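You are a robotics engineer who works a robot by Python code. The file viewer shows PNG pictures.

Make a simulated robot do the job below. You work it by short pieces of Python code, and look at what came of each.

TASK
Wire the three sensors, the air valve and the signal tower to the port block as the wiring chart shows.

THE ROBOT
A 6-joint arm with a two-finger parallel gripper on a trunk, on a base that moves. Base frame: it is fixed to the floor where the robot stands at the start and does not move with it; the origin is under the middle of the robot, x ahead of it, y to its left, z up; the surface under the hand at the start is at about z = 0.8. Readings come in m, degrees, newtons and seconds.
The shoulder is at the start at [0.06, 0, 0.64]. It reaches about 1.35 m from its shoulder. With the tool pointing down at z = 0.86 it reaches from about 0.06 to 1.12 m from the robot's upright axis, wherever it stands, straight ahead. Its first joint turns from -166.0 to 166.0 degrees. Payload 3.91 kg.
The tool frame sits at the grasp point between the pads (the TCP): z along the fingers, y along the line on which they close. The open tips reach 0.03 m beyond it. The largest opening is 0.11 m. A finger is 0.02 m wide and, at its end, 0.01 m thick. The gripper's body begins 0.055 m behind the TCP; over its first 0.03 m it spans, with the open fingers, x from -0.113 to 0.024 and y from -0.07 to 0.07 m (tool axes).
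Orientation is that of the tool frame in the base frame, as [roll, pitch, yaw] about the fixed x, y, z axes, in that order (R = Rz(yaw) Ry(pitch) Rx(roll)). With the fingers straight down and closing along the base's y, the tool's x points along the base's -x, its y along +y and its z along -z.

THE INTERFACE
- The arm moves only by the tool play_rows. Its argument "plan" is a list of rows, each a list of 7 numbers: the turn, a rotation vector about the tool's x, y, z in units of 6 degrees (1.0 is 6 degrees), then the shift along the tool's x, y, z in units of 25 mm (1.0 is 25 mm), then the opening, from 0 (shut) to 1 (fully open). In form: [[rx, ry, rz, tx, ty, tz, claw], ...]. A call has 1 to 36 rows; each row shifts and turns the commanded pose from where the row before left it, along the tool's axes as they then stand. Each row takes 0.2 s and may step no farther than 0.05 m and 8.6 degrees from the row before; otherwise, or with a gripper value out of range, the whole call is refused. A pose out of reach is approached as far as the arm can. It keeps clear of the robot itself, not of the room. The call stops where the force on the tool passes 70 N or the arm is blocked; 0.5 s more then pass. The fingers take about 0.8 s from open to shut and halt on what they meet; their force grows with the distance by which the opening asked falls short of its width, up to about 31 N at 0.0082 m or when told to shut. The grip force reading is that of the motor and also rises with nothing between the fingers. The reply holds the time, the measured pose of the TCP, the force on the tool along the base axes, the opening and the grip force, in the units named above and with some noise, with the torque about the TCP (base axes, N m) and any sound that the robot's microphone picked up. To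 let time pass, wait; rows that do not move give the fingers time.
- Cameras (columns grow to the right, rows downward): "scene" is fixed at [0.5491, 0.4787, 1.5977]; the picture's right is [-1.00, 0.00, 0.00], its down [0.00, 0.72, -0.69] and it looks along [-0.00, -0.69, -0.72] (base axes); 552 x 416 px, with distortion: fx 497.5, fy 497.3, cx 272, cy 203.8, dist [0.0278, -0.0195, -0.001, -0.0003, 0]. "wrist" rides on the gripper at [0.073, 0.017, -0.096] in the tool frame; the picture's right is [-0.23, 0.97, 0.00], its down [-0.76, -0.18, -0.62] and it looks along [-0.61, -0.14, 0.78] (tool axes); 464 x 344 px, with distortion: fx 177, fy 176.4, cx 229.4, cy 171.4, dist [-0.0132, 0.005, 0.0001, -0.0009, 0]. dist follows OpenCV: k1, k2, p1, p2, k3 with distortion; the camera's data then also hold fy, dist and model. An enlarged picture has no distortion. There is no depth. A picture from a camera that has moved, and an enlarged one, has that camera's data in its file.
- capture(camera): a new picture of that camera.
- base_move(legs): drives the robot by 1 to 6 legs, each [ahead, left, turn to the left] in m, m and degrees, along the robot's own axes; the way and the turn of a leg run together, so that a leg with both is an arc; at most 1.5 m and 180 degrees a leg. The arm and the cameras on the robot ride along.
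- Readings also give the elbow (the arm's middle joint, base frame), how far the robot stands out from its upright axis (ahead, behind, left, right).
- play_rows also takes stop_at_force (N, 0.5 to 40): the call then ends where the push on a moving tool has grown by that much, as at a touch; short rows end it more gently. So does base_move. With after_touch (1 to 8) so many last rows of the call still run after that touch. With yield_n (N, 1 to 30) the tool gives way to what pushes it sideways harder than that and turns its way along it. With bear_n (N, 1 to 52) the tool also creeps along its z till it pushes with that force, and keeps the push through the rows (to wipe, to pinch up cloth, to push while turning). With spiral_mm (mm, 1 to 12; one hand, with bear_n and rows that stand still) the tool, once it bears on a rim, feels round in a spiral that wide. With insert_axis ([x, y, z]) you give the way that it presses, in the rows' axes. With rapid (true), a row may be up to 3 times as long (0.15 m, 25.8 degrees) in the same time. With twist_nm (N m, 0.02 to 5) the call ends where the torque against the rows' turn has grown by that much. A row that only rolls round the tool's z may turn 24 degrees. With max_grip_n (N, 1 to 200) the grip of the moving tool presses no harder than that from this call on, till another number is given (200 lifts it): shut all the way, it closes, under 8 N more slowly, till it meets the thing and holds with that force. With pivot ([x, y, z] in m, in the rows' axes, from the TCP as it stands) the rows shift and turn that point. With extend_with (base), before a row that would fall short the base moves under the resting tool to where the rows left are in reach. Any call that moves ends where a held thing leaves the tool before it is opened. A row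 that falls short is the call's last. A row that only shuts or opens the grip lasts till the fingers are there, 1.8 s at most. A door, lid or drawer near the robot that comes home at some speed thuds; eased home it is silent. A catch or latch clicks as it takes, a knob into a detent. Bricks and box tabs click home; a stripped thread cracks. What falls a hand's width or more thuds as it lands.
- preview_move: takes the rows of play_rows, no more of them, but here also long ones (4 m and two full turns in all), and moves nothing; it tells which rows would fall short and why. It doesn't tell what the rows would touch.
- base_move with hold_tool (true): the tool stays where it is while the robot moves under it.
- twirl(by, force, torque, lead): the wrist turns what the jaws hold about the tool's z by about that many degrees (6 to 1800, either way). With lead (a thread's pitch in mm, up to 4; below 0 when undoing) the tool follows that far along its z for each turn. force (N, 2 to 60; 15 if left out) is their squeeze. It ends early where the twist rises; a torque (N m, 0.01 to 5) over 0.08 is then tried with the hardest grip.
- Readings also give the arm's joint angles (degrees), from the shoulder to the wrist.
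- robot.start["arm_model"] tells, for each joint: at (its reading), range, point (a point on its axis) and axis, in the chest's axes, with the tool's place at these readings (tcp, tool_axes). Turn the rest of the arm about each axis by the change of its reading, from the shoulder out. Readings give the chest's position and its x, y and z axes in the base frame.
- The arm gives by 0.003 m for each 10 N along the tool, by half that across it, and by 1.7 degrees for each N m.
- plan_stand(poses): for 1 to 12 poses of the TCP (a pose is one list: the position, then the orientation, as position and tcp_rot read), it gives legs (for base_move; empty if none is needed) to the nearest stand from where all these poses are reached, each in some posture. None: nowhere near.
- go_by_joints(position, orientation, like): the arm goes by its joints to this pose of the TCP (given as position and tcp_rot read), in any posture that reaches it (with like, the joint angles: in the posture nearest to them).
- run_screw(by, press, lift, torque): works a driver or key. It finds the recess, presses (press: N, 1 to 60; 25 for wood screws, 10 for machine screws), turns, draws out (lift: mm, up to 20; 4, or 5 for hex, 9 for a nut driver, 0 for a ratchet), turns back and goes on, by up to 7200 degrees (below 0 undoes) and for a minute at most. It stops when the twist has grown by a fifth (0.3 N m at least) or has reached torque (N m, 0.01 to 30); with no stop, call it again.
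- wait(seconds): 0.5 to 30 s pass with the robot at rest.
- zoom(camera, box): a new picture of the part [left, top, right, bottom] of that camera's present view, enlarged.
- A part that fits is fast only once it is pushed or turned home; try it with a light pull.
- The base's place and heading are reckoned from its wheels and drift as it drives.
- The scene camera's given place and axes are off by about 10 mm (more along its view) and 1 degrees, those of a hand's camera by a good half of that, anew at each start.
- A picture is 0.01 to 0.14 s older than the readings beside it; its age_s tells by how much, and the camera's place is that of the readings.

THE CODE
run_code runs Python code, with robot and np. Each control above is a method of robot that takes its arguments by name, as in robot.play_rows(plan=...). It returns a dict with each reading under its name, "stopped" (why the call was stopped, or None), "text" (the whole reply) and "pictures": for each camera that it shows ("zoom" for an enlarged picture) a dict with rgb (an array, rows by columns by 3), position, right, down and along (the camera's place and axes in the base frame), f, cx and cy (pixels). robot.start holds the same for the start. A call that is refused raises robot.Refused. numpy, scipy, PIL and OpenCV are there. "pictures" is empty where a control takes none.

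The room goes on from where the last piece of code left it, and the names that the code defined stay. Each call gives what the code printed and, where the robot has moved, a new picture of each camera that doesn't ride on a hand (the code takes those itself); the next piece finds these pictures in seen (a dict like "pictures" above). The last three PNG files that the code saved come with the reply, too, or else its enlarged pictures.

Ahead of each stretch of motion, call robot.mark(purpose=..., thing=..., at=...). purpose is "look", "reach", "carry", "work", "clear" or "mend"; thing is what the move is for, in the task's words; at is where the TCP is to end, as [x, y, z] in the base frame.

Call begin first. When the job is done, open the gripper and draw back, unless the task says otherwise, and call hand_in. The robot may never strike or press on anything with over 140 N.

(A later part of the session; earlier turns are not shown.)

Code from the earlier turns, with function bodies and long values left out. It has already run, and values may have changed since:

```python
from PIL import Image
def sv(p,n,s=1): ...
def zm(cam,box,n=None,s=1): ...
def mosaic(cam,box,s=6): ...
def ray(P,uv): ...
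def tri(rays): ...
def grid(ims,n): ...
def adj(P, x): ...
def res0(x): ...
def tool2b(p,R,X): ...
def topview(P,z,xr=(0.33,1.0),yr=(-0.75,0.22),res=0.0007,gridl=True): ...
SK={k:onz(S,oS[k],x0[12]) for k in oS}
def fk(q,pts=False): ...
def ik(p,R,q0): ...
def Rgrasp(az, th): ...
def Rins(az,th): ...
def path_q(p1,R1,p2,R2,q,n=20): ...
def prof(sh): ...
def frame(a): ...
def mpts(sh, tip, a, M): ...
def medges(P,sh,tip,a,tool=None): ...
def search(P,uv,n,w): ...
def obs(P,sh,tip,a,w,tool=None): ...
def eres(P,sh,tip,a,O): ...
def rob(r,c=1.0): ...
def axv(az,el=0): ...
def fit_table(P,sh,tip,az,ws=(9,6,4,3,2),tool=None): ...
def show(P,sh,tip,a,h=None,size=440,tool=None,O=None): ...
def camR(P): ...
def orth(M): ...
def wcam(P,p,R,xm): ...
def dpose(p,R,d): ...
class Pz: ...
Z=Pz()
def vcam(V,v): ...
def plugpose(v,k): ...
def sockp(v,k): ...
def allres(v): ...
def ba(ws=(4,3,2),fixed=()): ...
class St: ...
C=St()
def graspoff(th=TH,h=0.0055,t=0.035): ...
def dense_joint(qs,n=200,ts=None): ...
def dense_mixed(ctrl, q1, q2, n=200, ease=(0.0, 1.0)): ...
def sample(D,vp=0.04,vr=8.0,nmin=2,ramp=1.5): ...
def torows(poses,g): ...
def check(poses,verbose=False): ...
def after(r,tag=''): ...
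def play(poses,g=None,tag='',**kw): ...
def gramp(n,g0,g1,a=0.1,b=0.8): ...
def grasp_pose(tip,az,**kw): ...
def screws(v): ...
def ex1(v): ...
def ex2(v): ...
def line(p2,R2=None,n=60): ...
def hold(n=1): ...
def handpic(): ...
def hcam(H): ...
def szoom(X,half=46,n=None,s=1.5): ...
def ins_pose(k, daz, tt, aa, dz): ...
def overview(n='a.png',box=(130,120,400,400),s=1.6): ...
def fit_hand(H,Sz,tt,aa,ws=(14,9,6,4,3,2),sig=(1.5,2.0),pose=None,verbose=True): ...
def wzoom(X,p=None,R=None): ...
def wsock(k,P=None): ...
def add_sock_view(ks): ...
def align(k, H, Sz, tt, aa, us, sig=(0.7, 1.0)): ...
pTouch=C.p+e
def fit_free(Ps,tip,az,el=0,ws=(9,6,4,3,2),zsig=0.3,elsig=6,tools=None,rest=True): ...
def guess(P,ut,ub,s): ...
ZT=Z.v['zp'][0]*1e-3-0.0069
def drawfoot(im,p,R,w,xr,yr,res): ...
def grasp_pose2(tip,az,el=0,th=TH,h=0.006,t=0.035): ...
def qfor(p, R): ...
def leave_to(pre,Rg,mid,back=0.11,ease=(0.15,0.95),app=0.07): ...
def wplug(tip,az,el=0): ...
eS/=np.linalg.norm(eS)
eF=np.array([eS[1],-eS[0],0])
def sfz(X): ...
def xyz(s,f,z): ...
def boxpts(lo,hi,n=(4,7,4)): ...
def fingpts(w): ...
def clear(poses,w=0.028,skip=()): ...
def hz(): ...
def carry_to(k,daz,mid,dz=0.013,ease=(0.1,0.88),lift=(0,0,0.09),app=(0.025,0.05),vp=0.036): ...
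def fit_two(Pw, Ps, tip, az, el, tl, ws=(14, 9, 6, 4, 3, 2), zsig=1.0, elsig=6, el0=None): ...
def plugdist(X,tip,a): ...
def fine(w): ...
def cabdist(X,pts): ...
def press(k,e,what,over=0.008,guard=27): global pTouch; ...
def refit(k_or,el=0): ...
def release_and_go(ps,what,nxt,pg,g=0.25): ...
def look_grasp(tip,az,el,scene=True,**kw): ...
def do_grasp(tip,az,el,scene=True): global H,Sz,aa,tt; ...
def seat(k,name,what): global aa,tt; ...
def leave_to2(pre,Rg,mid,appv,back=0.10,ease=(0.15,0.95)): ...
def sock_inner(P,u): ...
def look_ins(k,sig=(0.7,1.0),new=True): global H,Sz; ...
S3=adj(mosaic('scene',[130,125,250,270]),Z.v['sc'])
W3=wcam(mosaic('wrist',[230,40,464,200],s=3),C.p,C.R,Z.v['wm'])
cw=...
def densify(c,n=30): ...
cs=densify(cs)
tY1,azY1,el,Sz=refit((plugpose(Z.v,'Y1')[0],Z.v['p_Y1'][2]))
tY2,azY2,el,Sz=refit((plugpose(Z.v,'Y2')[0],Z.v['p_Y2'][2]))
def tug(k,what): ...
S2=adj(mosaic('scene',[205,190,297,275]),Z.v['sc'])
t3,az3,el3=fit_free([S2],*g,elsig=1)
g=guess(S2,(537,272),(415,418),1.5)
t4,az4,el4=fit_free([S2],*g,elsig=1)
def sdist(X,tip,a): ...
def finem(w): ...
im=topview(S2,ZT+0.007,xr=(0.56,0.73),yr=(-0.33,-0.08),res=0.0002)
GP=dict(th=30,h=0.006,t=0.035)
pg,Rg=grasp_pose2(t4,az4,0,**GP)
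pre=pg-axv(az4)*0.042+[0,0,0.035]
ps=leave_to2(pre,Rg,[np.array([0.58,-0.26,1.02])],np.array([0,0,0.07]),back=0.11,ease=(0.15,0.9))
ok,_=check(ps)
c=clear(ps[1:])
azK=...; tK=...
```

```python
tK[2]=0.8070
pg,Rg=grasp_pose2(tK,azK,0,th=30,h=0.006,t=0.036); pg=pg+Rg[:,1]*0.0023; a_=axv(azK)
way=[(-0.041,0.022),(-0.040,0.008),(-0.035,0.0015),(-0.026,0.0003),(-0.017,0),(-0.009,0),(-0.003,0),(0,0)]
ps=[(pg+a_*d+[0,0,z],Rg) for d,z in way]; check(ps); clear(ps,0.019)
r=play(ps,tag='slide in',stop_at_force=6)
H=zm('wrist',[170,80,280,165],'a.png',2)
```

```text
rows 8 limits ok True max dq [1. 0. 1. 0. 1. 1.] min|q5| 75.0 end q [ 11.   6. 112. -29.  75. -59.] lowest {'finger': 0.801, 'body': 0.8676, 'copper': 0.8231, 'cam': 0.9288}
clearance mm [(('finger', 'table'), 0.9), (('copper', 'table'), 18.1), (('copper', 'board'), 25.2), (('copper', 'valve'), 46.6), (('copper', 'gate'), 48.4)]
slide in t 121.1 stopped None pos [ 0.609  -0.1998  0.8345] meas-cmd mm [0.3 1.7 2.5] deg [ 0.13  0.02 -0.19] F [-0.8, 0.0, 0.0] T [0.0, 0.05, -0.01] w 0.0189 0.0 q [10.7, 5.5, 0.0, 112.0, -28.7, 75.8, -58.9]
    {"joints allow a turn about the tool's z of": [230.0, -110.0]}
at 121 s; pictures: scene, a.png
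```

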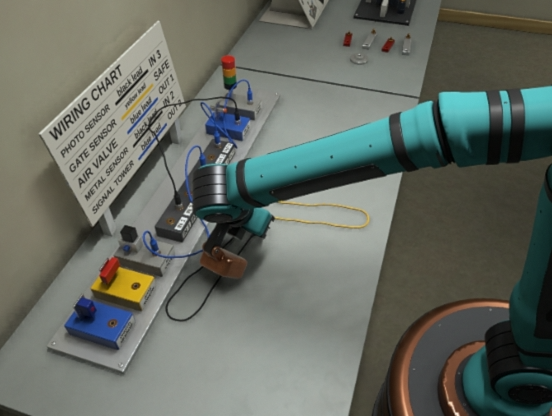

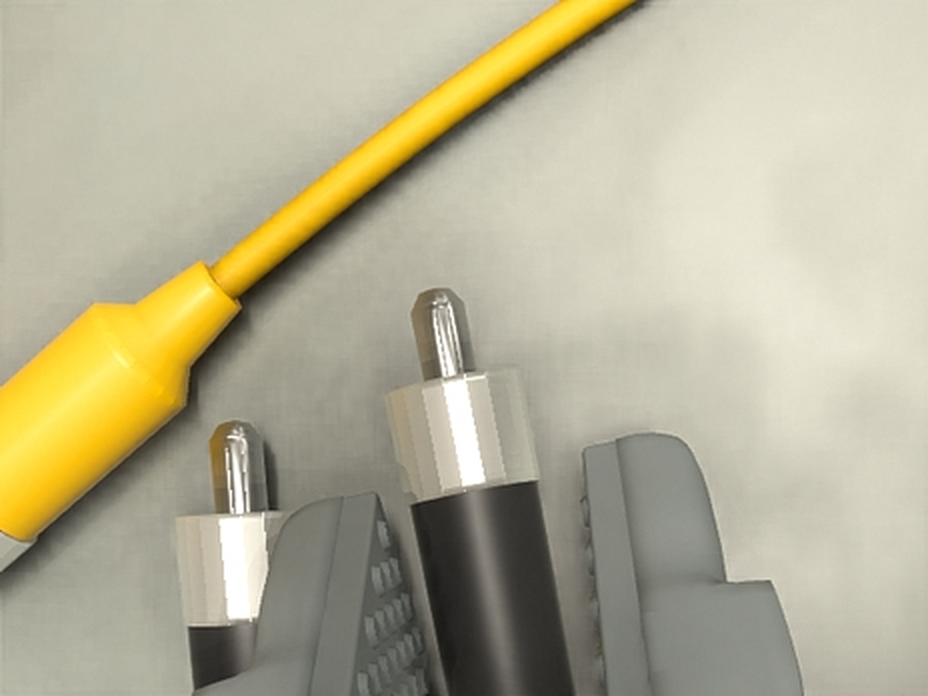

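```python
tt,aa=graspoff(30,0.006,0.036); H=hz()
t1,a1,im,_=fit_hand(H,None,tt+[0,-0.001,0],aa,ws=(20,14,9,6,4,3,2))
def ht(tt,aa): u=np.array([aa[2],0,-aa[0]]); d=tt-[-0.01,0,0.03]; return d@u*1e3,d@aa*1e3
print(ht(t1,a1)); dz=np.clip(5.6-ht(t1,a1)[0],0,1.2)*1e-3; print('lower by',dz)
if dz>0.0004: r=play([(C.p-[0,0,dz],C.R.copy())],tag='lower')
r=play(hold(),0.0,tag='shut')
H=hz(); tt,aa,im2,_=fit_hand(H,None,tt,aa); print(ht(tt,aa)); Image.fromarray(np.hstack([im,im2])).save('b.png')
ps,pI=carry_to('photo',0,[xyz(-0.04,0.33,0.98),xyz(-0.27,0.24,0.97)],lift=(-0.015,0,0.09),ease=(0.08,0.82),app=(0.025,0.05),vp=0.036); ok,_=check(ps); c=clear(ps[1:],0.013)
print(np.array([sfz(p+R@tt) for p,R in ps]).round(3).tolist()); print(robot.preview_move(plan=torows(ps,0.0))['text'])
```

```text
in hand: tip [22.76 -1.7  43.9 ] tilt 31.07 side -0.23 x [-1.13 -0.58  0.62  0.53 -0.96  0.    0.    0.  ] sd [0.31 0.16 0.76 0.48 0.85 0.8  0.8  0.8 ] n 47 0 cost 7.7
(np.float64(5.001245873908471), np.float64(35.246252562987614))
lower by 0.0005987541260915288
lower t 121.9 stopped None pos [ 0.6098 -0.2008  0.8334] meas-cmd mm [1.1 0.7 2. ] deg [ 0.13  0.02 -0.19] F [-0.1, -0.9, 0.3] T [-0.01, -0.01, -0.06] w 0.0189 0.0 q [10.7, 5.5, 0.0, 112.1, -28.7, 75.7, -58.8]
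    {"joints allow a turn about the tool's z of": [230.0, -110.0]}
shut t 122.5 stopped None pos [ 0.6096 -0.2004  0.8334] meas-cmd mm [0.9 1.1 2. ] deg [ 0.18  0.1  -0.14] F [-0.2, -0.7, 0.1] T [0.0, -0.02, 0.03] w 0.0124 31.1 q [10.7, 5.5, 0.0, 112.1, -28.7, 75.7, -58.8]
    {'mean force': [0.05, -0.3, 0.11], "joints allow a turn about the tool's z of": [230.0, -110.0]}
in hand: tip [22.69 -1.12 43.32] tilt 30.62 side -1.62 x [-1.31 -0.28  0.24  1.73 -0.12  0.    0.    0.  ] sd [0.31 0.15 0.76 0.45 0.83 0.8  0.8  0.8 ] n 47 0 cost 5.0
(np.float64(5.184569231667149), np.float64(34.93316038861357))
q [ -8.8919   4.9754 113.808  -78.9189  22.9042  94.0257]
rows 22 limits ok True max dq [3. 3. 2. 3. 6. 9.] min|q5| 23.0 end q [ -9.   5. 114. -79.  23.  94.] lowest {'finger': 0.8114, 'body': 0.878, 'copper': 0.8335, 'cam': 0.8541}
clearance mm [(('finger', 'photohead'), 23.8), (('finger', 'photo'), 30.1), (('finger', 'table'), 40.4), (('finger', 'gate'), 43.3), (('finger', 'gatehead'), 43.7)]
[[0.092, 0.176, 0.816], [0.085, 0.19, 0.846], [0.072, 0.204, 0.867], [0.057, 0.215, 0.881], [0.041, 0.223, 0.892], [0.023, 0.229, 0.9], [0.005, 0.233, 0.907], [-0.013, 0.234, 0.912], [-0.033, 0.233, 0.915], [-0.053, 0.23, 0.917], [-0.073, 0.224, 0.919], [-0.094, 0.216, 0.919], [-0.115, 0.205, 0.919], [-0.137, 0.192, 0.918], [-0.158, 0.176, 0.916], [-0.179, 0.158, 0.914], [-0.2, 0.136, 0.91], [-0.219, 0.11, 0.905], [-0.236, 0.079, 0.897], [-0.243, 0.047, 0.885], [-0.244, 0.019, 0.867], [-0.244, 0.012, 0.858]]
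every row is in reach
at 123 s; pictures: scene, b.png
```

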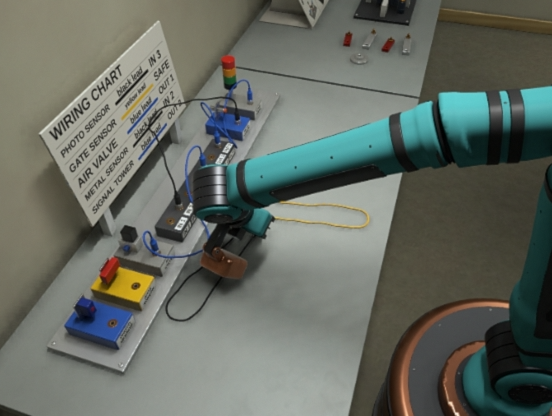

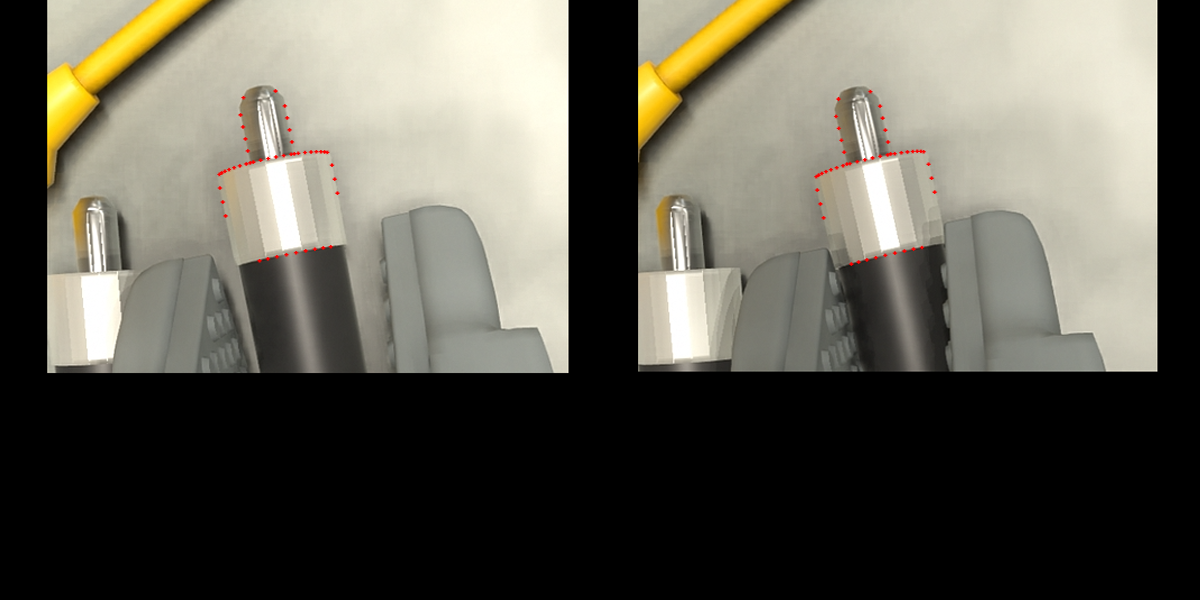

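```python
robot.mark(purpose='carry',thing='black lead to the photo sensor',at=pI.tolist())
r=play(ps,tag='to photo'); overview(box=(40,140,360,416),s=2)
if not r['stopped']: t2,a2,e=look_ins('photo')
```

```text
to photo t 128.0 stopped None pos [0.8236 0.0391 0.8997] meas-cmd mm [ 1.8 -0.   0.2] deg [0.21 0.07 0.12] F [0.1, 0.4, 0.1] T [-0.04, -0.01, 0.03] w 0.0125 31.3 q [-8.7, 4.8, 0.0, 113.6, -78.3, 22.6, 93.4]
    {"joints allow a turn about the tool's z of": [80.0, -260.0]}
socket in wrist [  1.4 -12.4] ((200.42689514160156, 86.18895721435547), (16.450315475463867, 44.39535903930664), 77.60585021972656)
tip in hand [22.84 -1.13 43.09] tilt 29.75 axis in base (deg off) [-0.91  0.02] x [-0.07  0.14  0.16 -0.03  0.91  1.72 -1.27  0.91 -0.09] n 47 27 cost 10.6
socket - tip mm [ -1.48   1.23 -13.82] sd [0.37 0.25 0.17]
at 128 s; pictures: scene, a.png, c.png, b.png
```

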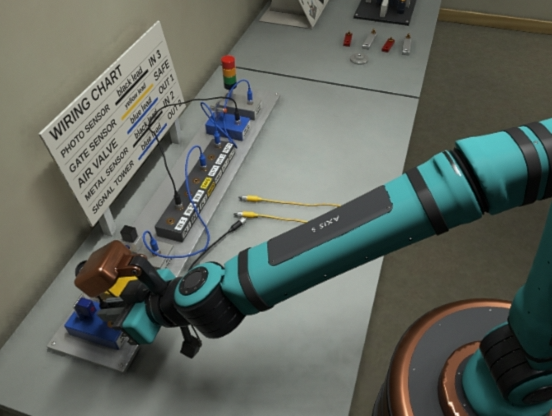

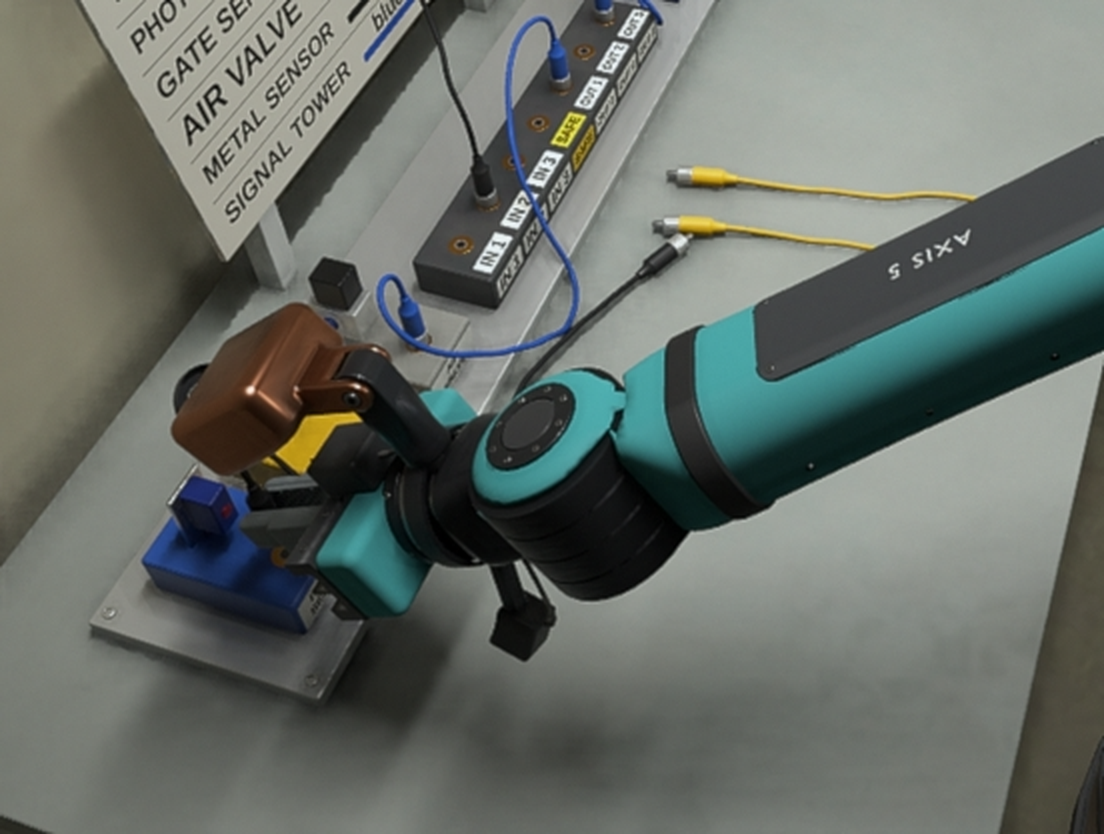

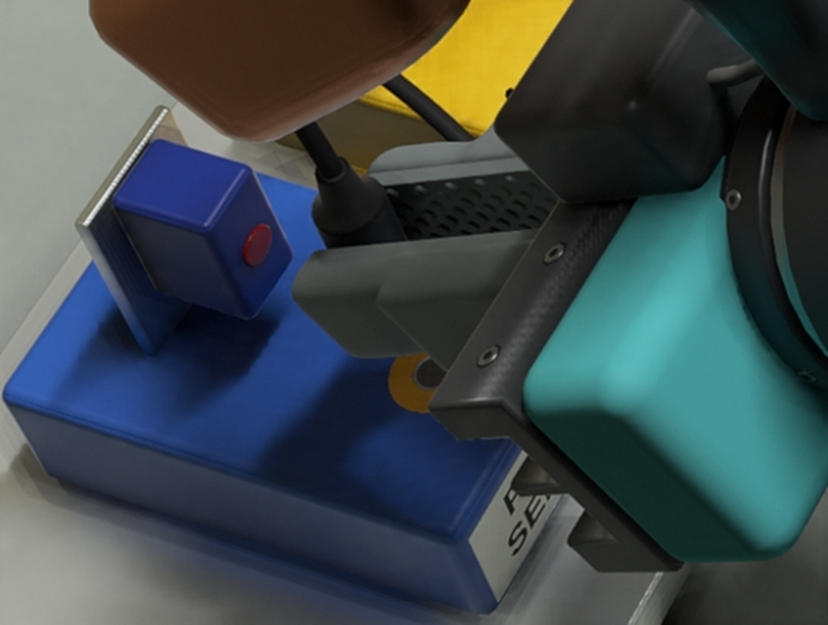

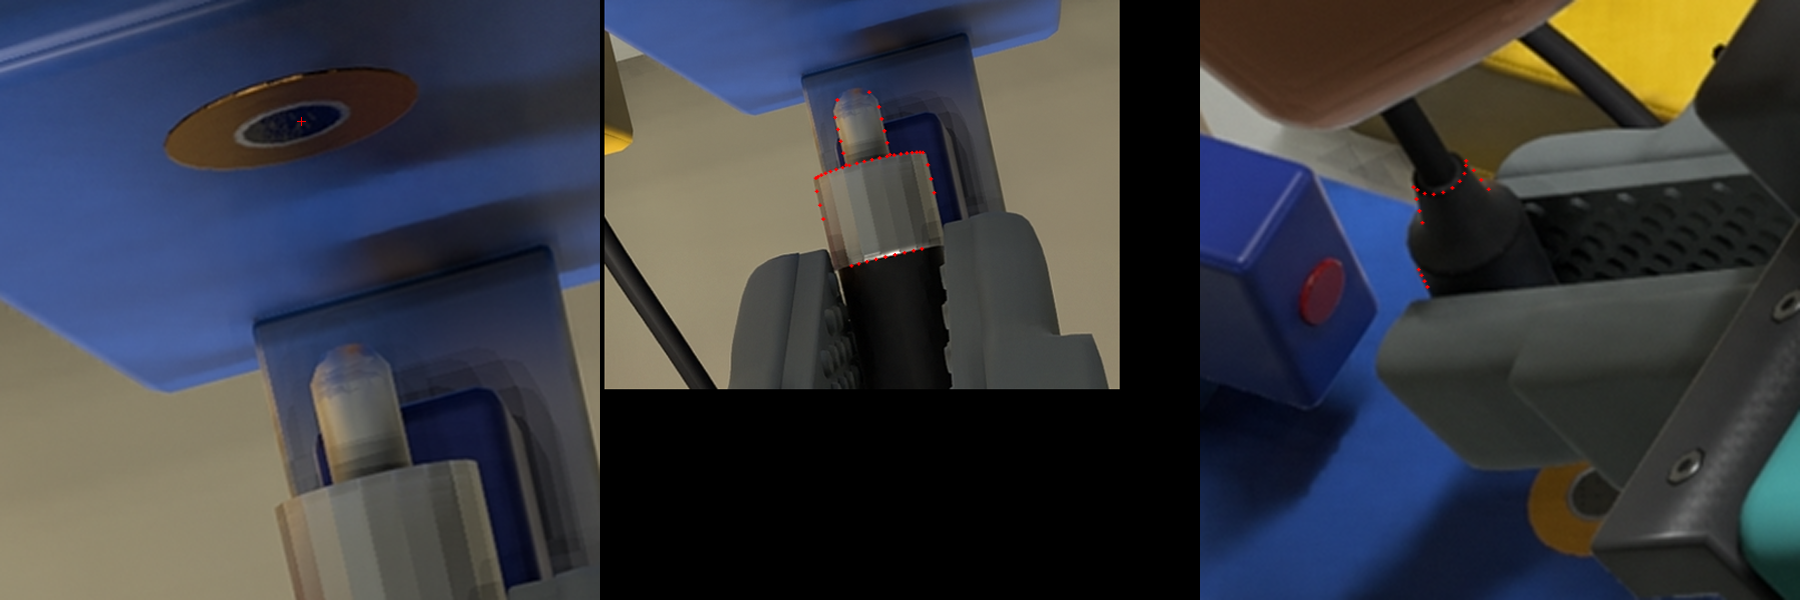

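```python
us=np.array([200.43-4.5,86.19+1.0]); t2,a2,e,im=align('photo',H,Sz,tt,aa,us)
e[0]*=0.65
print(seat('photo','the photo sensor socket','black lead'))
S2=adj(mosaic('scene',[180,195,272,275]),Z.v['sc']); sv(S2,'b.png',1.5)
sv(robot.capture(camera='wrist')['pictures']['wrist'],'c.png',2)
```

```text
tip in hand [22.89 -1.09 43.04] tilt 29.51 axis in base (deg off) [-1.03  0.39] x [-0.08  0.01  0.22 -0.4   1.03  1.43 -0.61  1.04  0.02] n 47 27 cost 6.9
socket - tip mm [ -1.11   0.46 -14.02] sd [0.36 0.25 0.17]
press t 130.1 stopped None pos [0.8217 0.0395 0.8759] meas-cmd mm [ 0.6 -0.1  8. ] deg [-0.23 -1.04 -0.08] F [1.3, -1.7, 16.0] T [-0.22, -0.35, -0.01] w 0.0124 31.0 q [-8.9, 5.8, 0.0, 115.7, -88.2, 22.6, 103.7]
    {"joints allow a turn about the tool's z of": [70.0, -270.0], 'heard': 'snap'}
depth [-0.6  0.1  9.6]
tug t 130.9 stopped None pos [0.8221 0.0393 0.8767] meas-cmd mm [ 1.  -0.3 -1.4] deg [ 0.19  0.3  -0.05] F [0.3, -2.0, -6.5] T [-0.01, 0.13, 0.01] w 0.0124 31.0 q [-8.8, 5.6, 0.0, 115.2, -83.3, 22.4, 99.0]
    {'mean force': [-0.35, -1.0, -4.54], "joints allow a turn about the tool's z of": [70.0, -270.0]}
depth [-1.   0.3  8.8]
True
at 131 s; pictures: scene, a.png, b.png, c.png
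```

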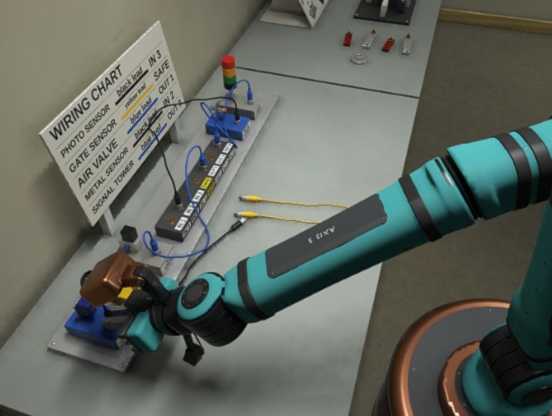

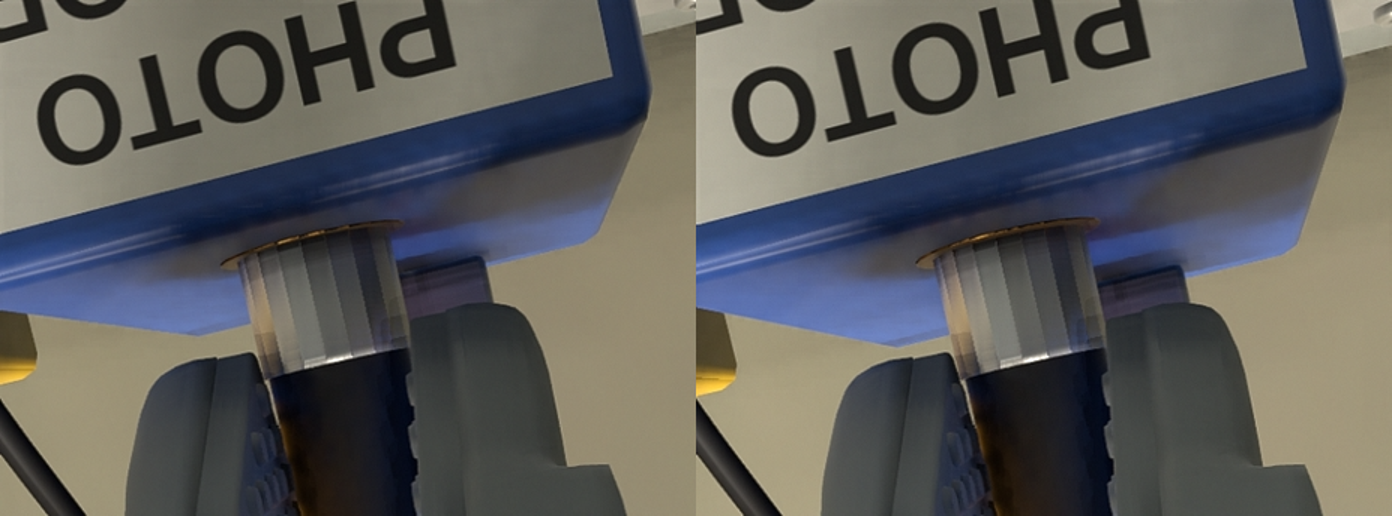

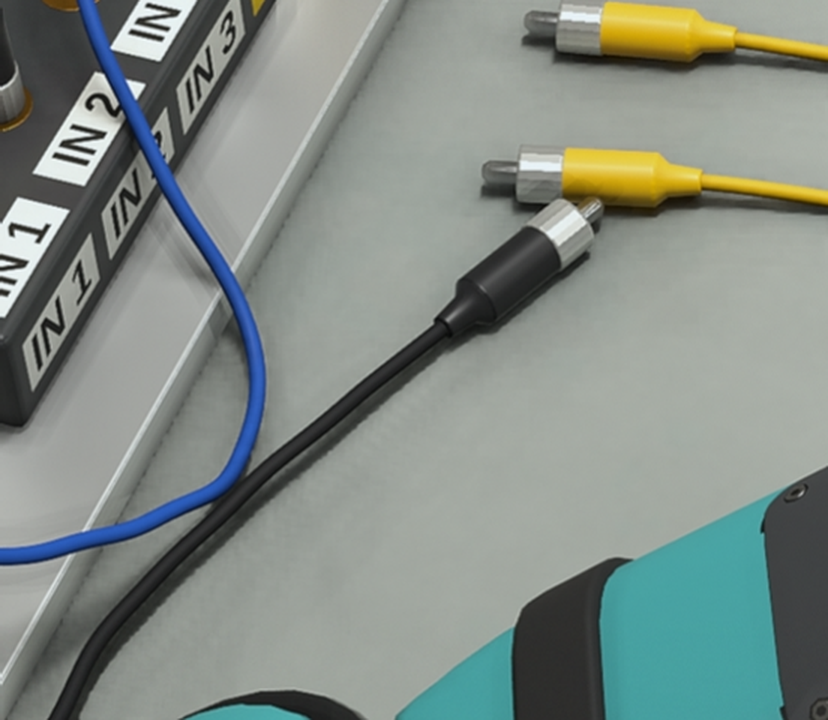

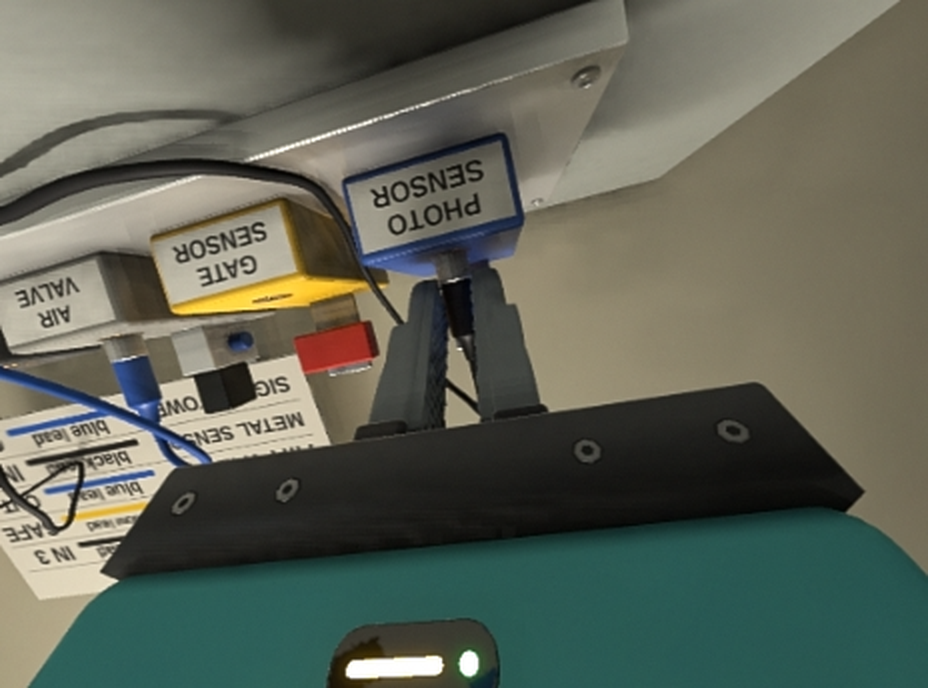

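```python
g=guess(S2,(600,205),(441,326),1.5); t3,az3,el3=fit_free([S2],*g,elsig=1.5)
g=guess(S2,(483,172),(702,181),1.5); tY2,azY2,_=fit_free([S2],*g,elsig=1)
Image.fromarray(np.hstack([show(S2,Z.v['sh'],t3,axv(az3,el3),size=500),show(S2,Z.v['sh'],tY2,axv(azY2),size=500)])).save('b.png')
def grasp_pose3(tip,az,dyaw,th,h,t):
    c=tip-axv(az)*(t-0.004); return grasp_pose2(c+axv(az+dyaw)*(t-0.004),az+dyaw,0,th=th,h=h,t=t)
for th in (22,26,30):
    for dy in (0,6,12):
        pg,Rg=grasp_pose3(t3,az3,dy,th,0.006,0.037); print(th,dy,[round(float(sdist(tool2b(pg,Rg,finem(w)),tY2,axv(azY2)))*1e3,1) for w in (0.018,0.022)],end=' '); clear([(pg,Rg)],0.02)
```

```text
tip [ 629.1 -247.4  806.9] az -131.0 el -0.5 sd [0.22 0.33 0.32 0.53 0.69] cost 6.0 [100]
tip [ 658.3 -257.5  807. ] az -4.3 el 0.1 sd [0.17 0.37 0.34 0.93 0.92] cost 7.7 [104]
22 0 [9.0, 7.8] clearance mm [(('finger', 'table'), 0.8), (('copper', 'block'), 2.7), (('copper', 'valve'), 2.8), (('copper', 'plug valve'), 7.3), (('copper', 'board'), 23.2)]
22 6 [10.1, 10.1] clearance mm [(('finger', 'table'), 0.8), (('copper', 'valve'), 2.4), (('copper', 'block'), 13.4), (('copper', 'plug valve'), 15.3), (('copper', 'board'), 23.2)]
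22 12 [12.0, 12.2] clearance mm [(('finger', 'table'), 0.8), (('copper', 'valve'), 14.6), (('copper', 'block'), 21.8), (('copper', 'board'), 23.2), (('finger', 'board'), 27.0)]
26 0 [9.6, 8.5] clearance mm [(('copper', 'valve'), -1.0), (('finger', 'table'), 0.8), (('copper', 'plug valve'), 1.7), (('copper', 'block'), 4.2), (('copper', 'board'), 14.7)]
26 6 [10.9, 10.9] clearance mm [(('copper', 'valve'), -0.2), (('finger', 'table'), 0.8), (('copper', 'block'), 12.2), (('copper', 'plug valve'), 13.8), (('copper', 'board'), 14.7)]
26 12 [12.9, 12.8] clearance mm [(('finger', 'table'), 0.8), (('copper', 'valve'), 12.9), (('copper', 'board'), 14.7), (('copper', 'block'), 21.5), (('finger', 'board'), 26.0)]
30 0 [10.4, 9.6] clearance mm [(('copper', 'valve'), -4.3), (('copper', 'plug valve'), -2.7), (('copper', 'block'), 0.5), (('finger', 'table'), 0.8), (('copper', 'board'), 6.1)]
30 6 [11.9, 11.9] clearance mm [(('copper', 'valve'), -2.3), (('finger', 'table'), 0.8), (('copper', 'board'), 6.1), (('copper', 'block'), 11.5), (('copper', 'plug valve'), 13.7)]
30 12 [13.9, 13.7] clearance mm [(('finger', 'table'), 0.8), (('copper', 'board'), 6.1), (('copper', 'valve'), 11.2), (('copper', 'table'), 18.0), (('copper', 'block'), 21.8)]
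at 131 s; pictures: b.png
```

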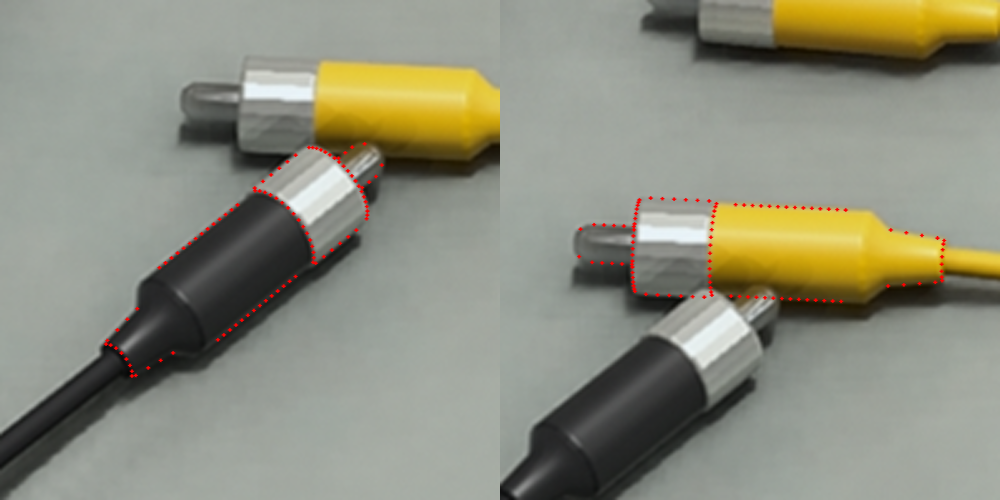

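```python
pg,Rg=grasp_pose3(t3,az3,10,26,0.006,0.036); pre=pg+[0,0,0.04]; clear([(pg,Rg),(pre,Rg)],0.024)
ps=leave_to2(pre,Rg,[xyz(-0.08,0.2,1.0)],np.array([-0.02,-0.01,0.06]),back=0.11,ease=(0.15,0.9)); ok,_=check(ps); c=clear(ps[1:]); print(np.array([sfz(p) for p,R in ps]).round(3).tolist())
print(np.array([sfz(p+R@[-0.109,0,-0.047]) for p,R in ps]).round(3).tolist())
if ok and c>0.005:
    r=release_and_go(ps,'plug in the photo sensor socket','second plug of the photo sensor lead',pg,g=0.23)
    overview(box=(40,120,360,400),s=2)
    tK,azK,elK=look_grasp(t3,az3,0,scene=False,elsig=1.0,zsig=0.5,ws=(10,7,5,3,2))
    sv(robot.capture(camera='wrist')['pictures']['wrist'],'c.png',2)
```

```text
clearance mm [(('finger', 'table'), 0.8), (('copper', 'valve'), 8.9), (('copper', 'board'), 14.7), (('copper', 'block'), 18.5), (('finger', 'board'), 24.5)]
q [ 12.2412   8.1809 104.0209 -25.1056  77.9495 -63.6656]
rows 21 limits ok True max dq [ 2.  4.  2.  5.  5. 10.] min|q5| 23.0 end q [ 12.   8. 104. -25.  78. -64.] lowest {'finger': 0.8409, 'body': 0.8901, 'copper': 0.8722, 'cam': 0.8393}
clearance mm [(('copper', 'valve'), 24.6), (('copper', 'plug valve'), 29.1), (('finger', 'plug photo'), 31.1), (('copper', 'block'), 36.8), (('finger', 'board'), 37.9)]
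[[-0.243, 0.05, 0.885], [-0.231, 0.08, 0.904], [-0.21, 0.105, 0.921], [-0.189, 0.12, 0.932], [-0.17, 0.13, 0.939], [-0.151, 0.138, 0.944], [-0.133, 0.143, 0.947], [-0.116, 0.147, 0.95], [-0.099, 0.15, 0.951], [-0.083, 0.152, 0.951], [-0.067, 0.152, 0.95], [-0.051, 0.152, 0.948], [-0.036, 0.151, 0.946], [-0.022, 0.15, 0.942], [-0.008, 0.147, 0.938], [0.006, 0.144, 0.932], [0.019, 0.14, 0.925], [0.031, 0.136, 0.917], [0.042, 0.13, 0.906], [0.052, 0.121, 0.884], [0.051, 0.117, 0.872]]
[[-0.24, 0.035, 1.002], [-0.228, 0.065, 1.022], [-0.216, 0.089, 1.039], [-0.211, 0.101, 1.047], [-0.205, 0.106, 1.05], [-0.199, 0.106, 1.048], [-0.192, 0.104, 1.043], [-0.184, 0.101, 1.035], [-0.175, 0.097, 1.025], [-0.165, 0.092, 1.012], [-0.154, 0.089, 0.999], [-0.143, 0.086, 0.985], [-0.131, 0.085, 0.971], [-0.12, 0.085, 0.957], [-0.109, 0.087, 0.944], [-0.099, 0.089, 0.931], [-0.089, 0.092, 0.92], [-0.08, 0.095, 0.909], [-0.072, 0.098, 0.899], [-0.064, 0.094, 0.879], [-0.064, 0.091, 0.867]]
open t 132.3 stopped None pos [0.8221 0.0398 0.8765] meas-cmd mm [ 1.   0.2 -1.6] deg [ 0.13  0.43 -0.12] F [-0.4, 0.5, 0.7] T [0.0, 0.01, 0.01] w 0.0274 0.1 q [-8.8, 5.7, 0.0, 115.1, -83.0, 22.5, 98.6]
    {'mean force': [-0.22, 0.02, 0.02], "joints allow a turn about the tool's z of": [70.0, -270.0]}
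pre t 137.5 stopped None pos [ 0.6555 -0.216   0.8722] meas-cmd mm [ 1.1  0.3 -0.1] deg [ 0.05  0.08 -0.3 ] F [-0.6, 0.5, 0.1] T [0.0, 0.0, 0.02] w 0.0259 0.0 q [12.3, 8.0, 0.0, 103.8, -25.0, 78.3, -63.5]
    {"joints allow a turn about the tool's z of": [230.0, -100.0]}
tip [ 627.5 -247.2  805.7] az -131.3 el 0.6 shift [-0.  0.  1.] sd [0.09 0.07 0.68 0.17 0.65] cost 8.2 85 0
at 138 s; pictures: scene, a.png, b.png, c.png
```

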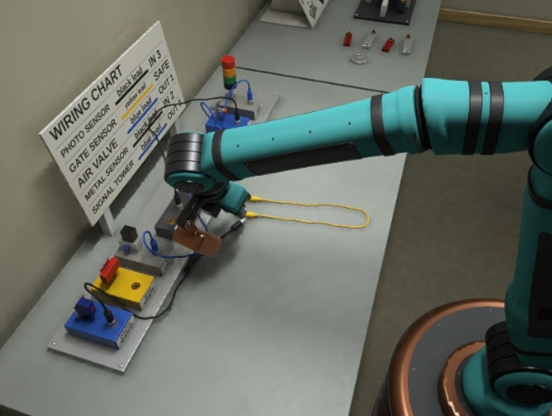

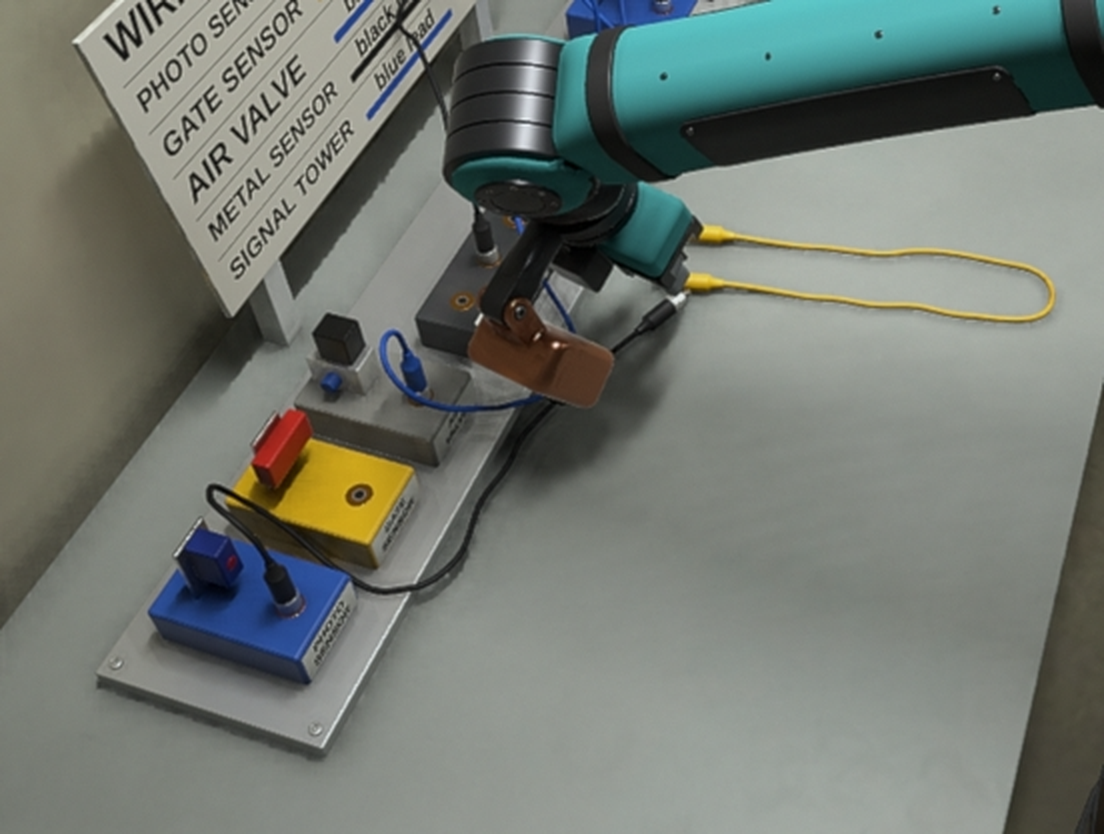

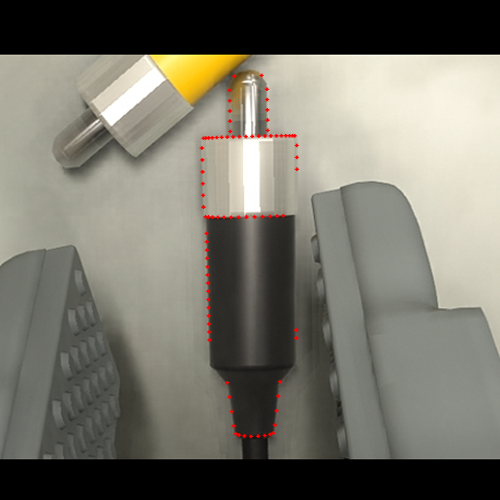

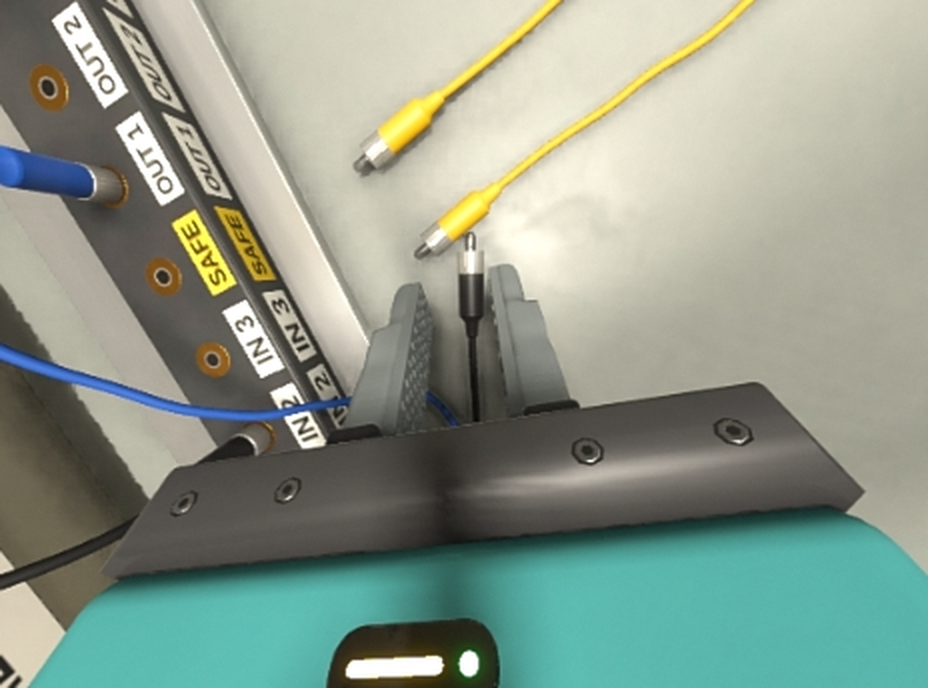

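```python
tK[2]=0.8066
pg,Rg=grasp_pose3(tK,azK,10,26,0.006,0.0355); ps=sample(line(pg,Rg),vp=0.015); check(ps); c=clear(ps,0.026)
r=play(ps,tag='down',stop_at_force=5)
if not r['stopped']:
    r=play(hold(),0.0,tag='shut'); tt,aa=graspoff(26,0.006,0.0355)
    H=hz(); Sz=szoom(tK,n='c.png'); tt,aa,im,_=fit_hand(H,None,tt,aa,ws=(24,16,10,6,4,3,2),sig=(1.5,3.0)); print(ht(tt,aa)); Image.fromarray(im).save('b.png')
```

```text
rows 5 limits ok True max dq [0. 0. 1. 0. 1. 1.] min|q5| 74.0 end q [ 12.   9. 107. -26.  74. -62.] lowest {'finger': 0.8006, 'body': 0.8709, 'copper': 0.8318, 'cam': 0.928}
clearance mm [(('finger', 'table'), 0.5), (('copper', 'valve'), 10.0), (('copper', 'board'), 14.4), (('copper', 'block'), 19.6), (('finger', 'board'), 24.8)]
down t 139.7 stopped None pos [ 0.651  -0.2158  0.8321] meas-cmd mm [-1.5  0.7  0.2] deg [ 0.05  0.08 -0.04] F [-0.4, 0.0, -0.2] T [0.02, 0.0, -0.03] w 0.0259 0.0 q [12.3, 9.0, 0.0, 106.9, -25.4, 74.6, -61.7]
    {"joints allow a turn about the tool's z of": [230.0, -110.0]}
shut t 140.3 stopped None pos [ 0.6508 -0.2155  0.8323] meas-cmd mm [-1.7  1.   0.4] deg [ 0.14  0.23 -0.13] F [-0.5, -0.5, 1.4] T [0.0, 0.02, 0.0] w 0.0124 30.9 q [12.3, 9.1, 0.0, 106.9, -25.4, 74.7, -61.8]
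    {'mean force': [-0.47, -0.05, 0.94], "joints allow a turn about the tool's z of": [230.0, -110.0]}
in hand: tip [23.98 -1.27 41.49] tilt 27.81 side -1.75 x [-0.12 -0.35  0.48  2.18 -1.26  0.    0.    0.  ] sd [0.34 0.22 0.86 0.7  1.28 0.8  0.8  0.8 ] n 39 0 cost 11.0
(np.float64(5.688810804565729), np.float64(35.435485000815454))
at 140 s; pictures: scene, c.png, b.png
```

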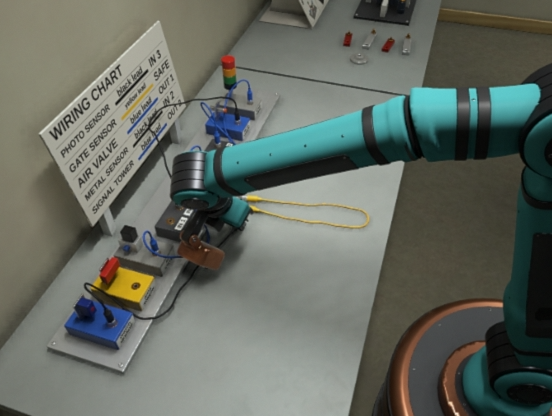

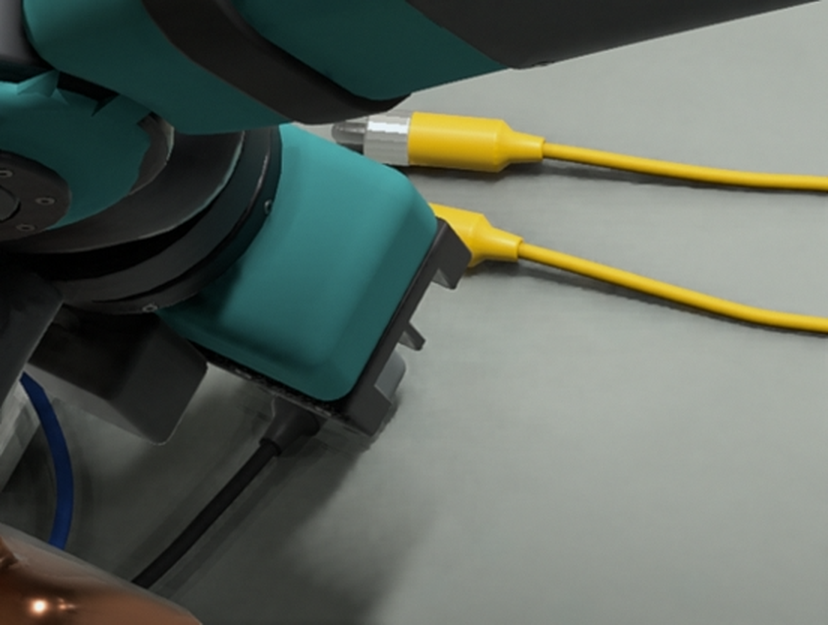

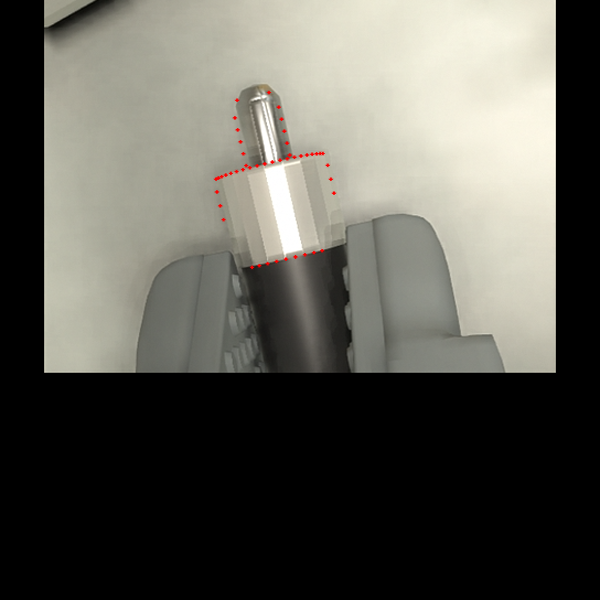

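```python
t0_,a0_=graspoff(26,0.0057,0.0354); tt,aa,im,_=fit_hand(H,None,t0_+[0,-0.0006,0],a0_,ws=(6,4,3,2),sig=(1.0,1.5))
pI,RI=ins_pose('IN3',13,tt,aa,0.011); qI=qfor(pI,RI); print(qI)
D=dense_mixed([C.p,C.p+[-0.015,0,0.10],xyz(0.08,0.20,0.96),pI+eF*0.12+eS*0.025+[0,0,0.012],pI+eF*0.04+eS*0.008+[0,0,0.002],pI],C.q,qI,ease=(0.07,0.68)); ps=sample(D,vp=0.025,ramp=2); ok,_=check(ps); c=clear(ps[1:],0.013)
print(np.array([sfz(p+R@tt) for p,R in ps]).round(3).tolist()); print(robot.preview_move(plan=torows(ps,0.0))['text'])
robot.mark(purpose='carry',thing='black lead of the photo sensor to port IN 3',at=pI.tolist())
if ok and c>0.008:
    r=play(ps,tag='to IN3'); overview(box=(50,100,350,380),s=2)
    if not r['stopped']: t2,a2,e=look_ins('IN3')
```

```text
in hand: tip [24.2  -0.79 41.55] tilt 25.95 side -0.89 x [-0.12  0.28  1.18  0.85  0.29  0.    0.    0.  ] sd [0.25 0.15 0.62 0.42 0.88 0.8  0.8  0.8 ] n 43 0 cost 5.5
[  28.7164    1.376   120.0879   98.8124   21.5345 -109.3811]
rows 22 limits ok True max dq [3. 2. 3. 9. 7. 4.] min|q5| 22.0 end q [  29.    1.  120.   99.   22. -109.] lowest {'finger': 0.8066, 'body': 0.8769, 'copper': 0.8379, 'cam': 0.8409}
clearance mm [(('finger', 'plug IN2'), 15.8), (('copper', 'valve'), 18.5), (('finger', 'table'), 24.4), (('copper', 'block'), 28.4), (('finger', 'block'), 28.5)]
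[[0.091, 0.128, 0.811], [0.093, 0.132, 0.829], [0.093, 0.139, 0.848], [0.092, 0.145, 0.858], [0.09, 0.149, 0.864], [0.088, 0.152, 0.868], [0.086, 0.153, 0.871], [0.083, 0.153, 0.873], [0.081, 0.152, 0.875], [0.08, 0.149, 0.877], [0.079, 0.145, 0.878], [0.079, 0.139, 0.879], [0.08, 0.133, 0.879], [0.082, 0.125, 0.879], [0.084, 0.117, 0.879], [0.087, 0.106, 0.877], [0.09, 0.093, 0.874], [0.092, 0.072, 0.868], [0.091, 0.048, 0.862], [0.088, 0.024, 0.858], [0.085, 0.006, 0.856], [0.084, 0.0, 0.856]]
every row is in reach
to IN3 t 145.2 stopped None pos [ 0.7281 -0.2825  0.8961] meas-cmd mm [-0.4 -1.1  0.2] deg [0.19 0.21 0.03] F [-0.3, 0.1, -0.3] T [0.02, 0.0, -0.02] w 0.0123 30.9 q [28.8, 1.2, 0.0, 120.0, 97.8, 21.7, -108.3]
    {"joints allow a turn about the tool's z of": [280.0, -60.0]}
socket in wrist [ 4.8 -0.6] ((205.95297241210938, 103.58448028564453), (12.278820991516113, 60.02522277832031), 76.26580810546875)
tip in hand [24.27 -0.32 41.23] tilt 25.27 axis in base (deg off) [-0.66  0.35] x [-0.09  0.33  0.01 -0.47  0.58  0.3  -0.56 -0.13 -0.11] n 43 22 cost 7.5
socket - tip mm [ -0.05   0.13 -10.88] sd [0.44 0.17 0.15]
at 145 s; pictures: scene, a.png, c.png, b.png
```

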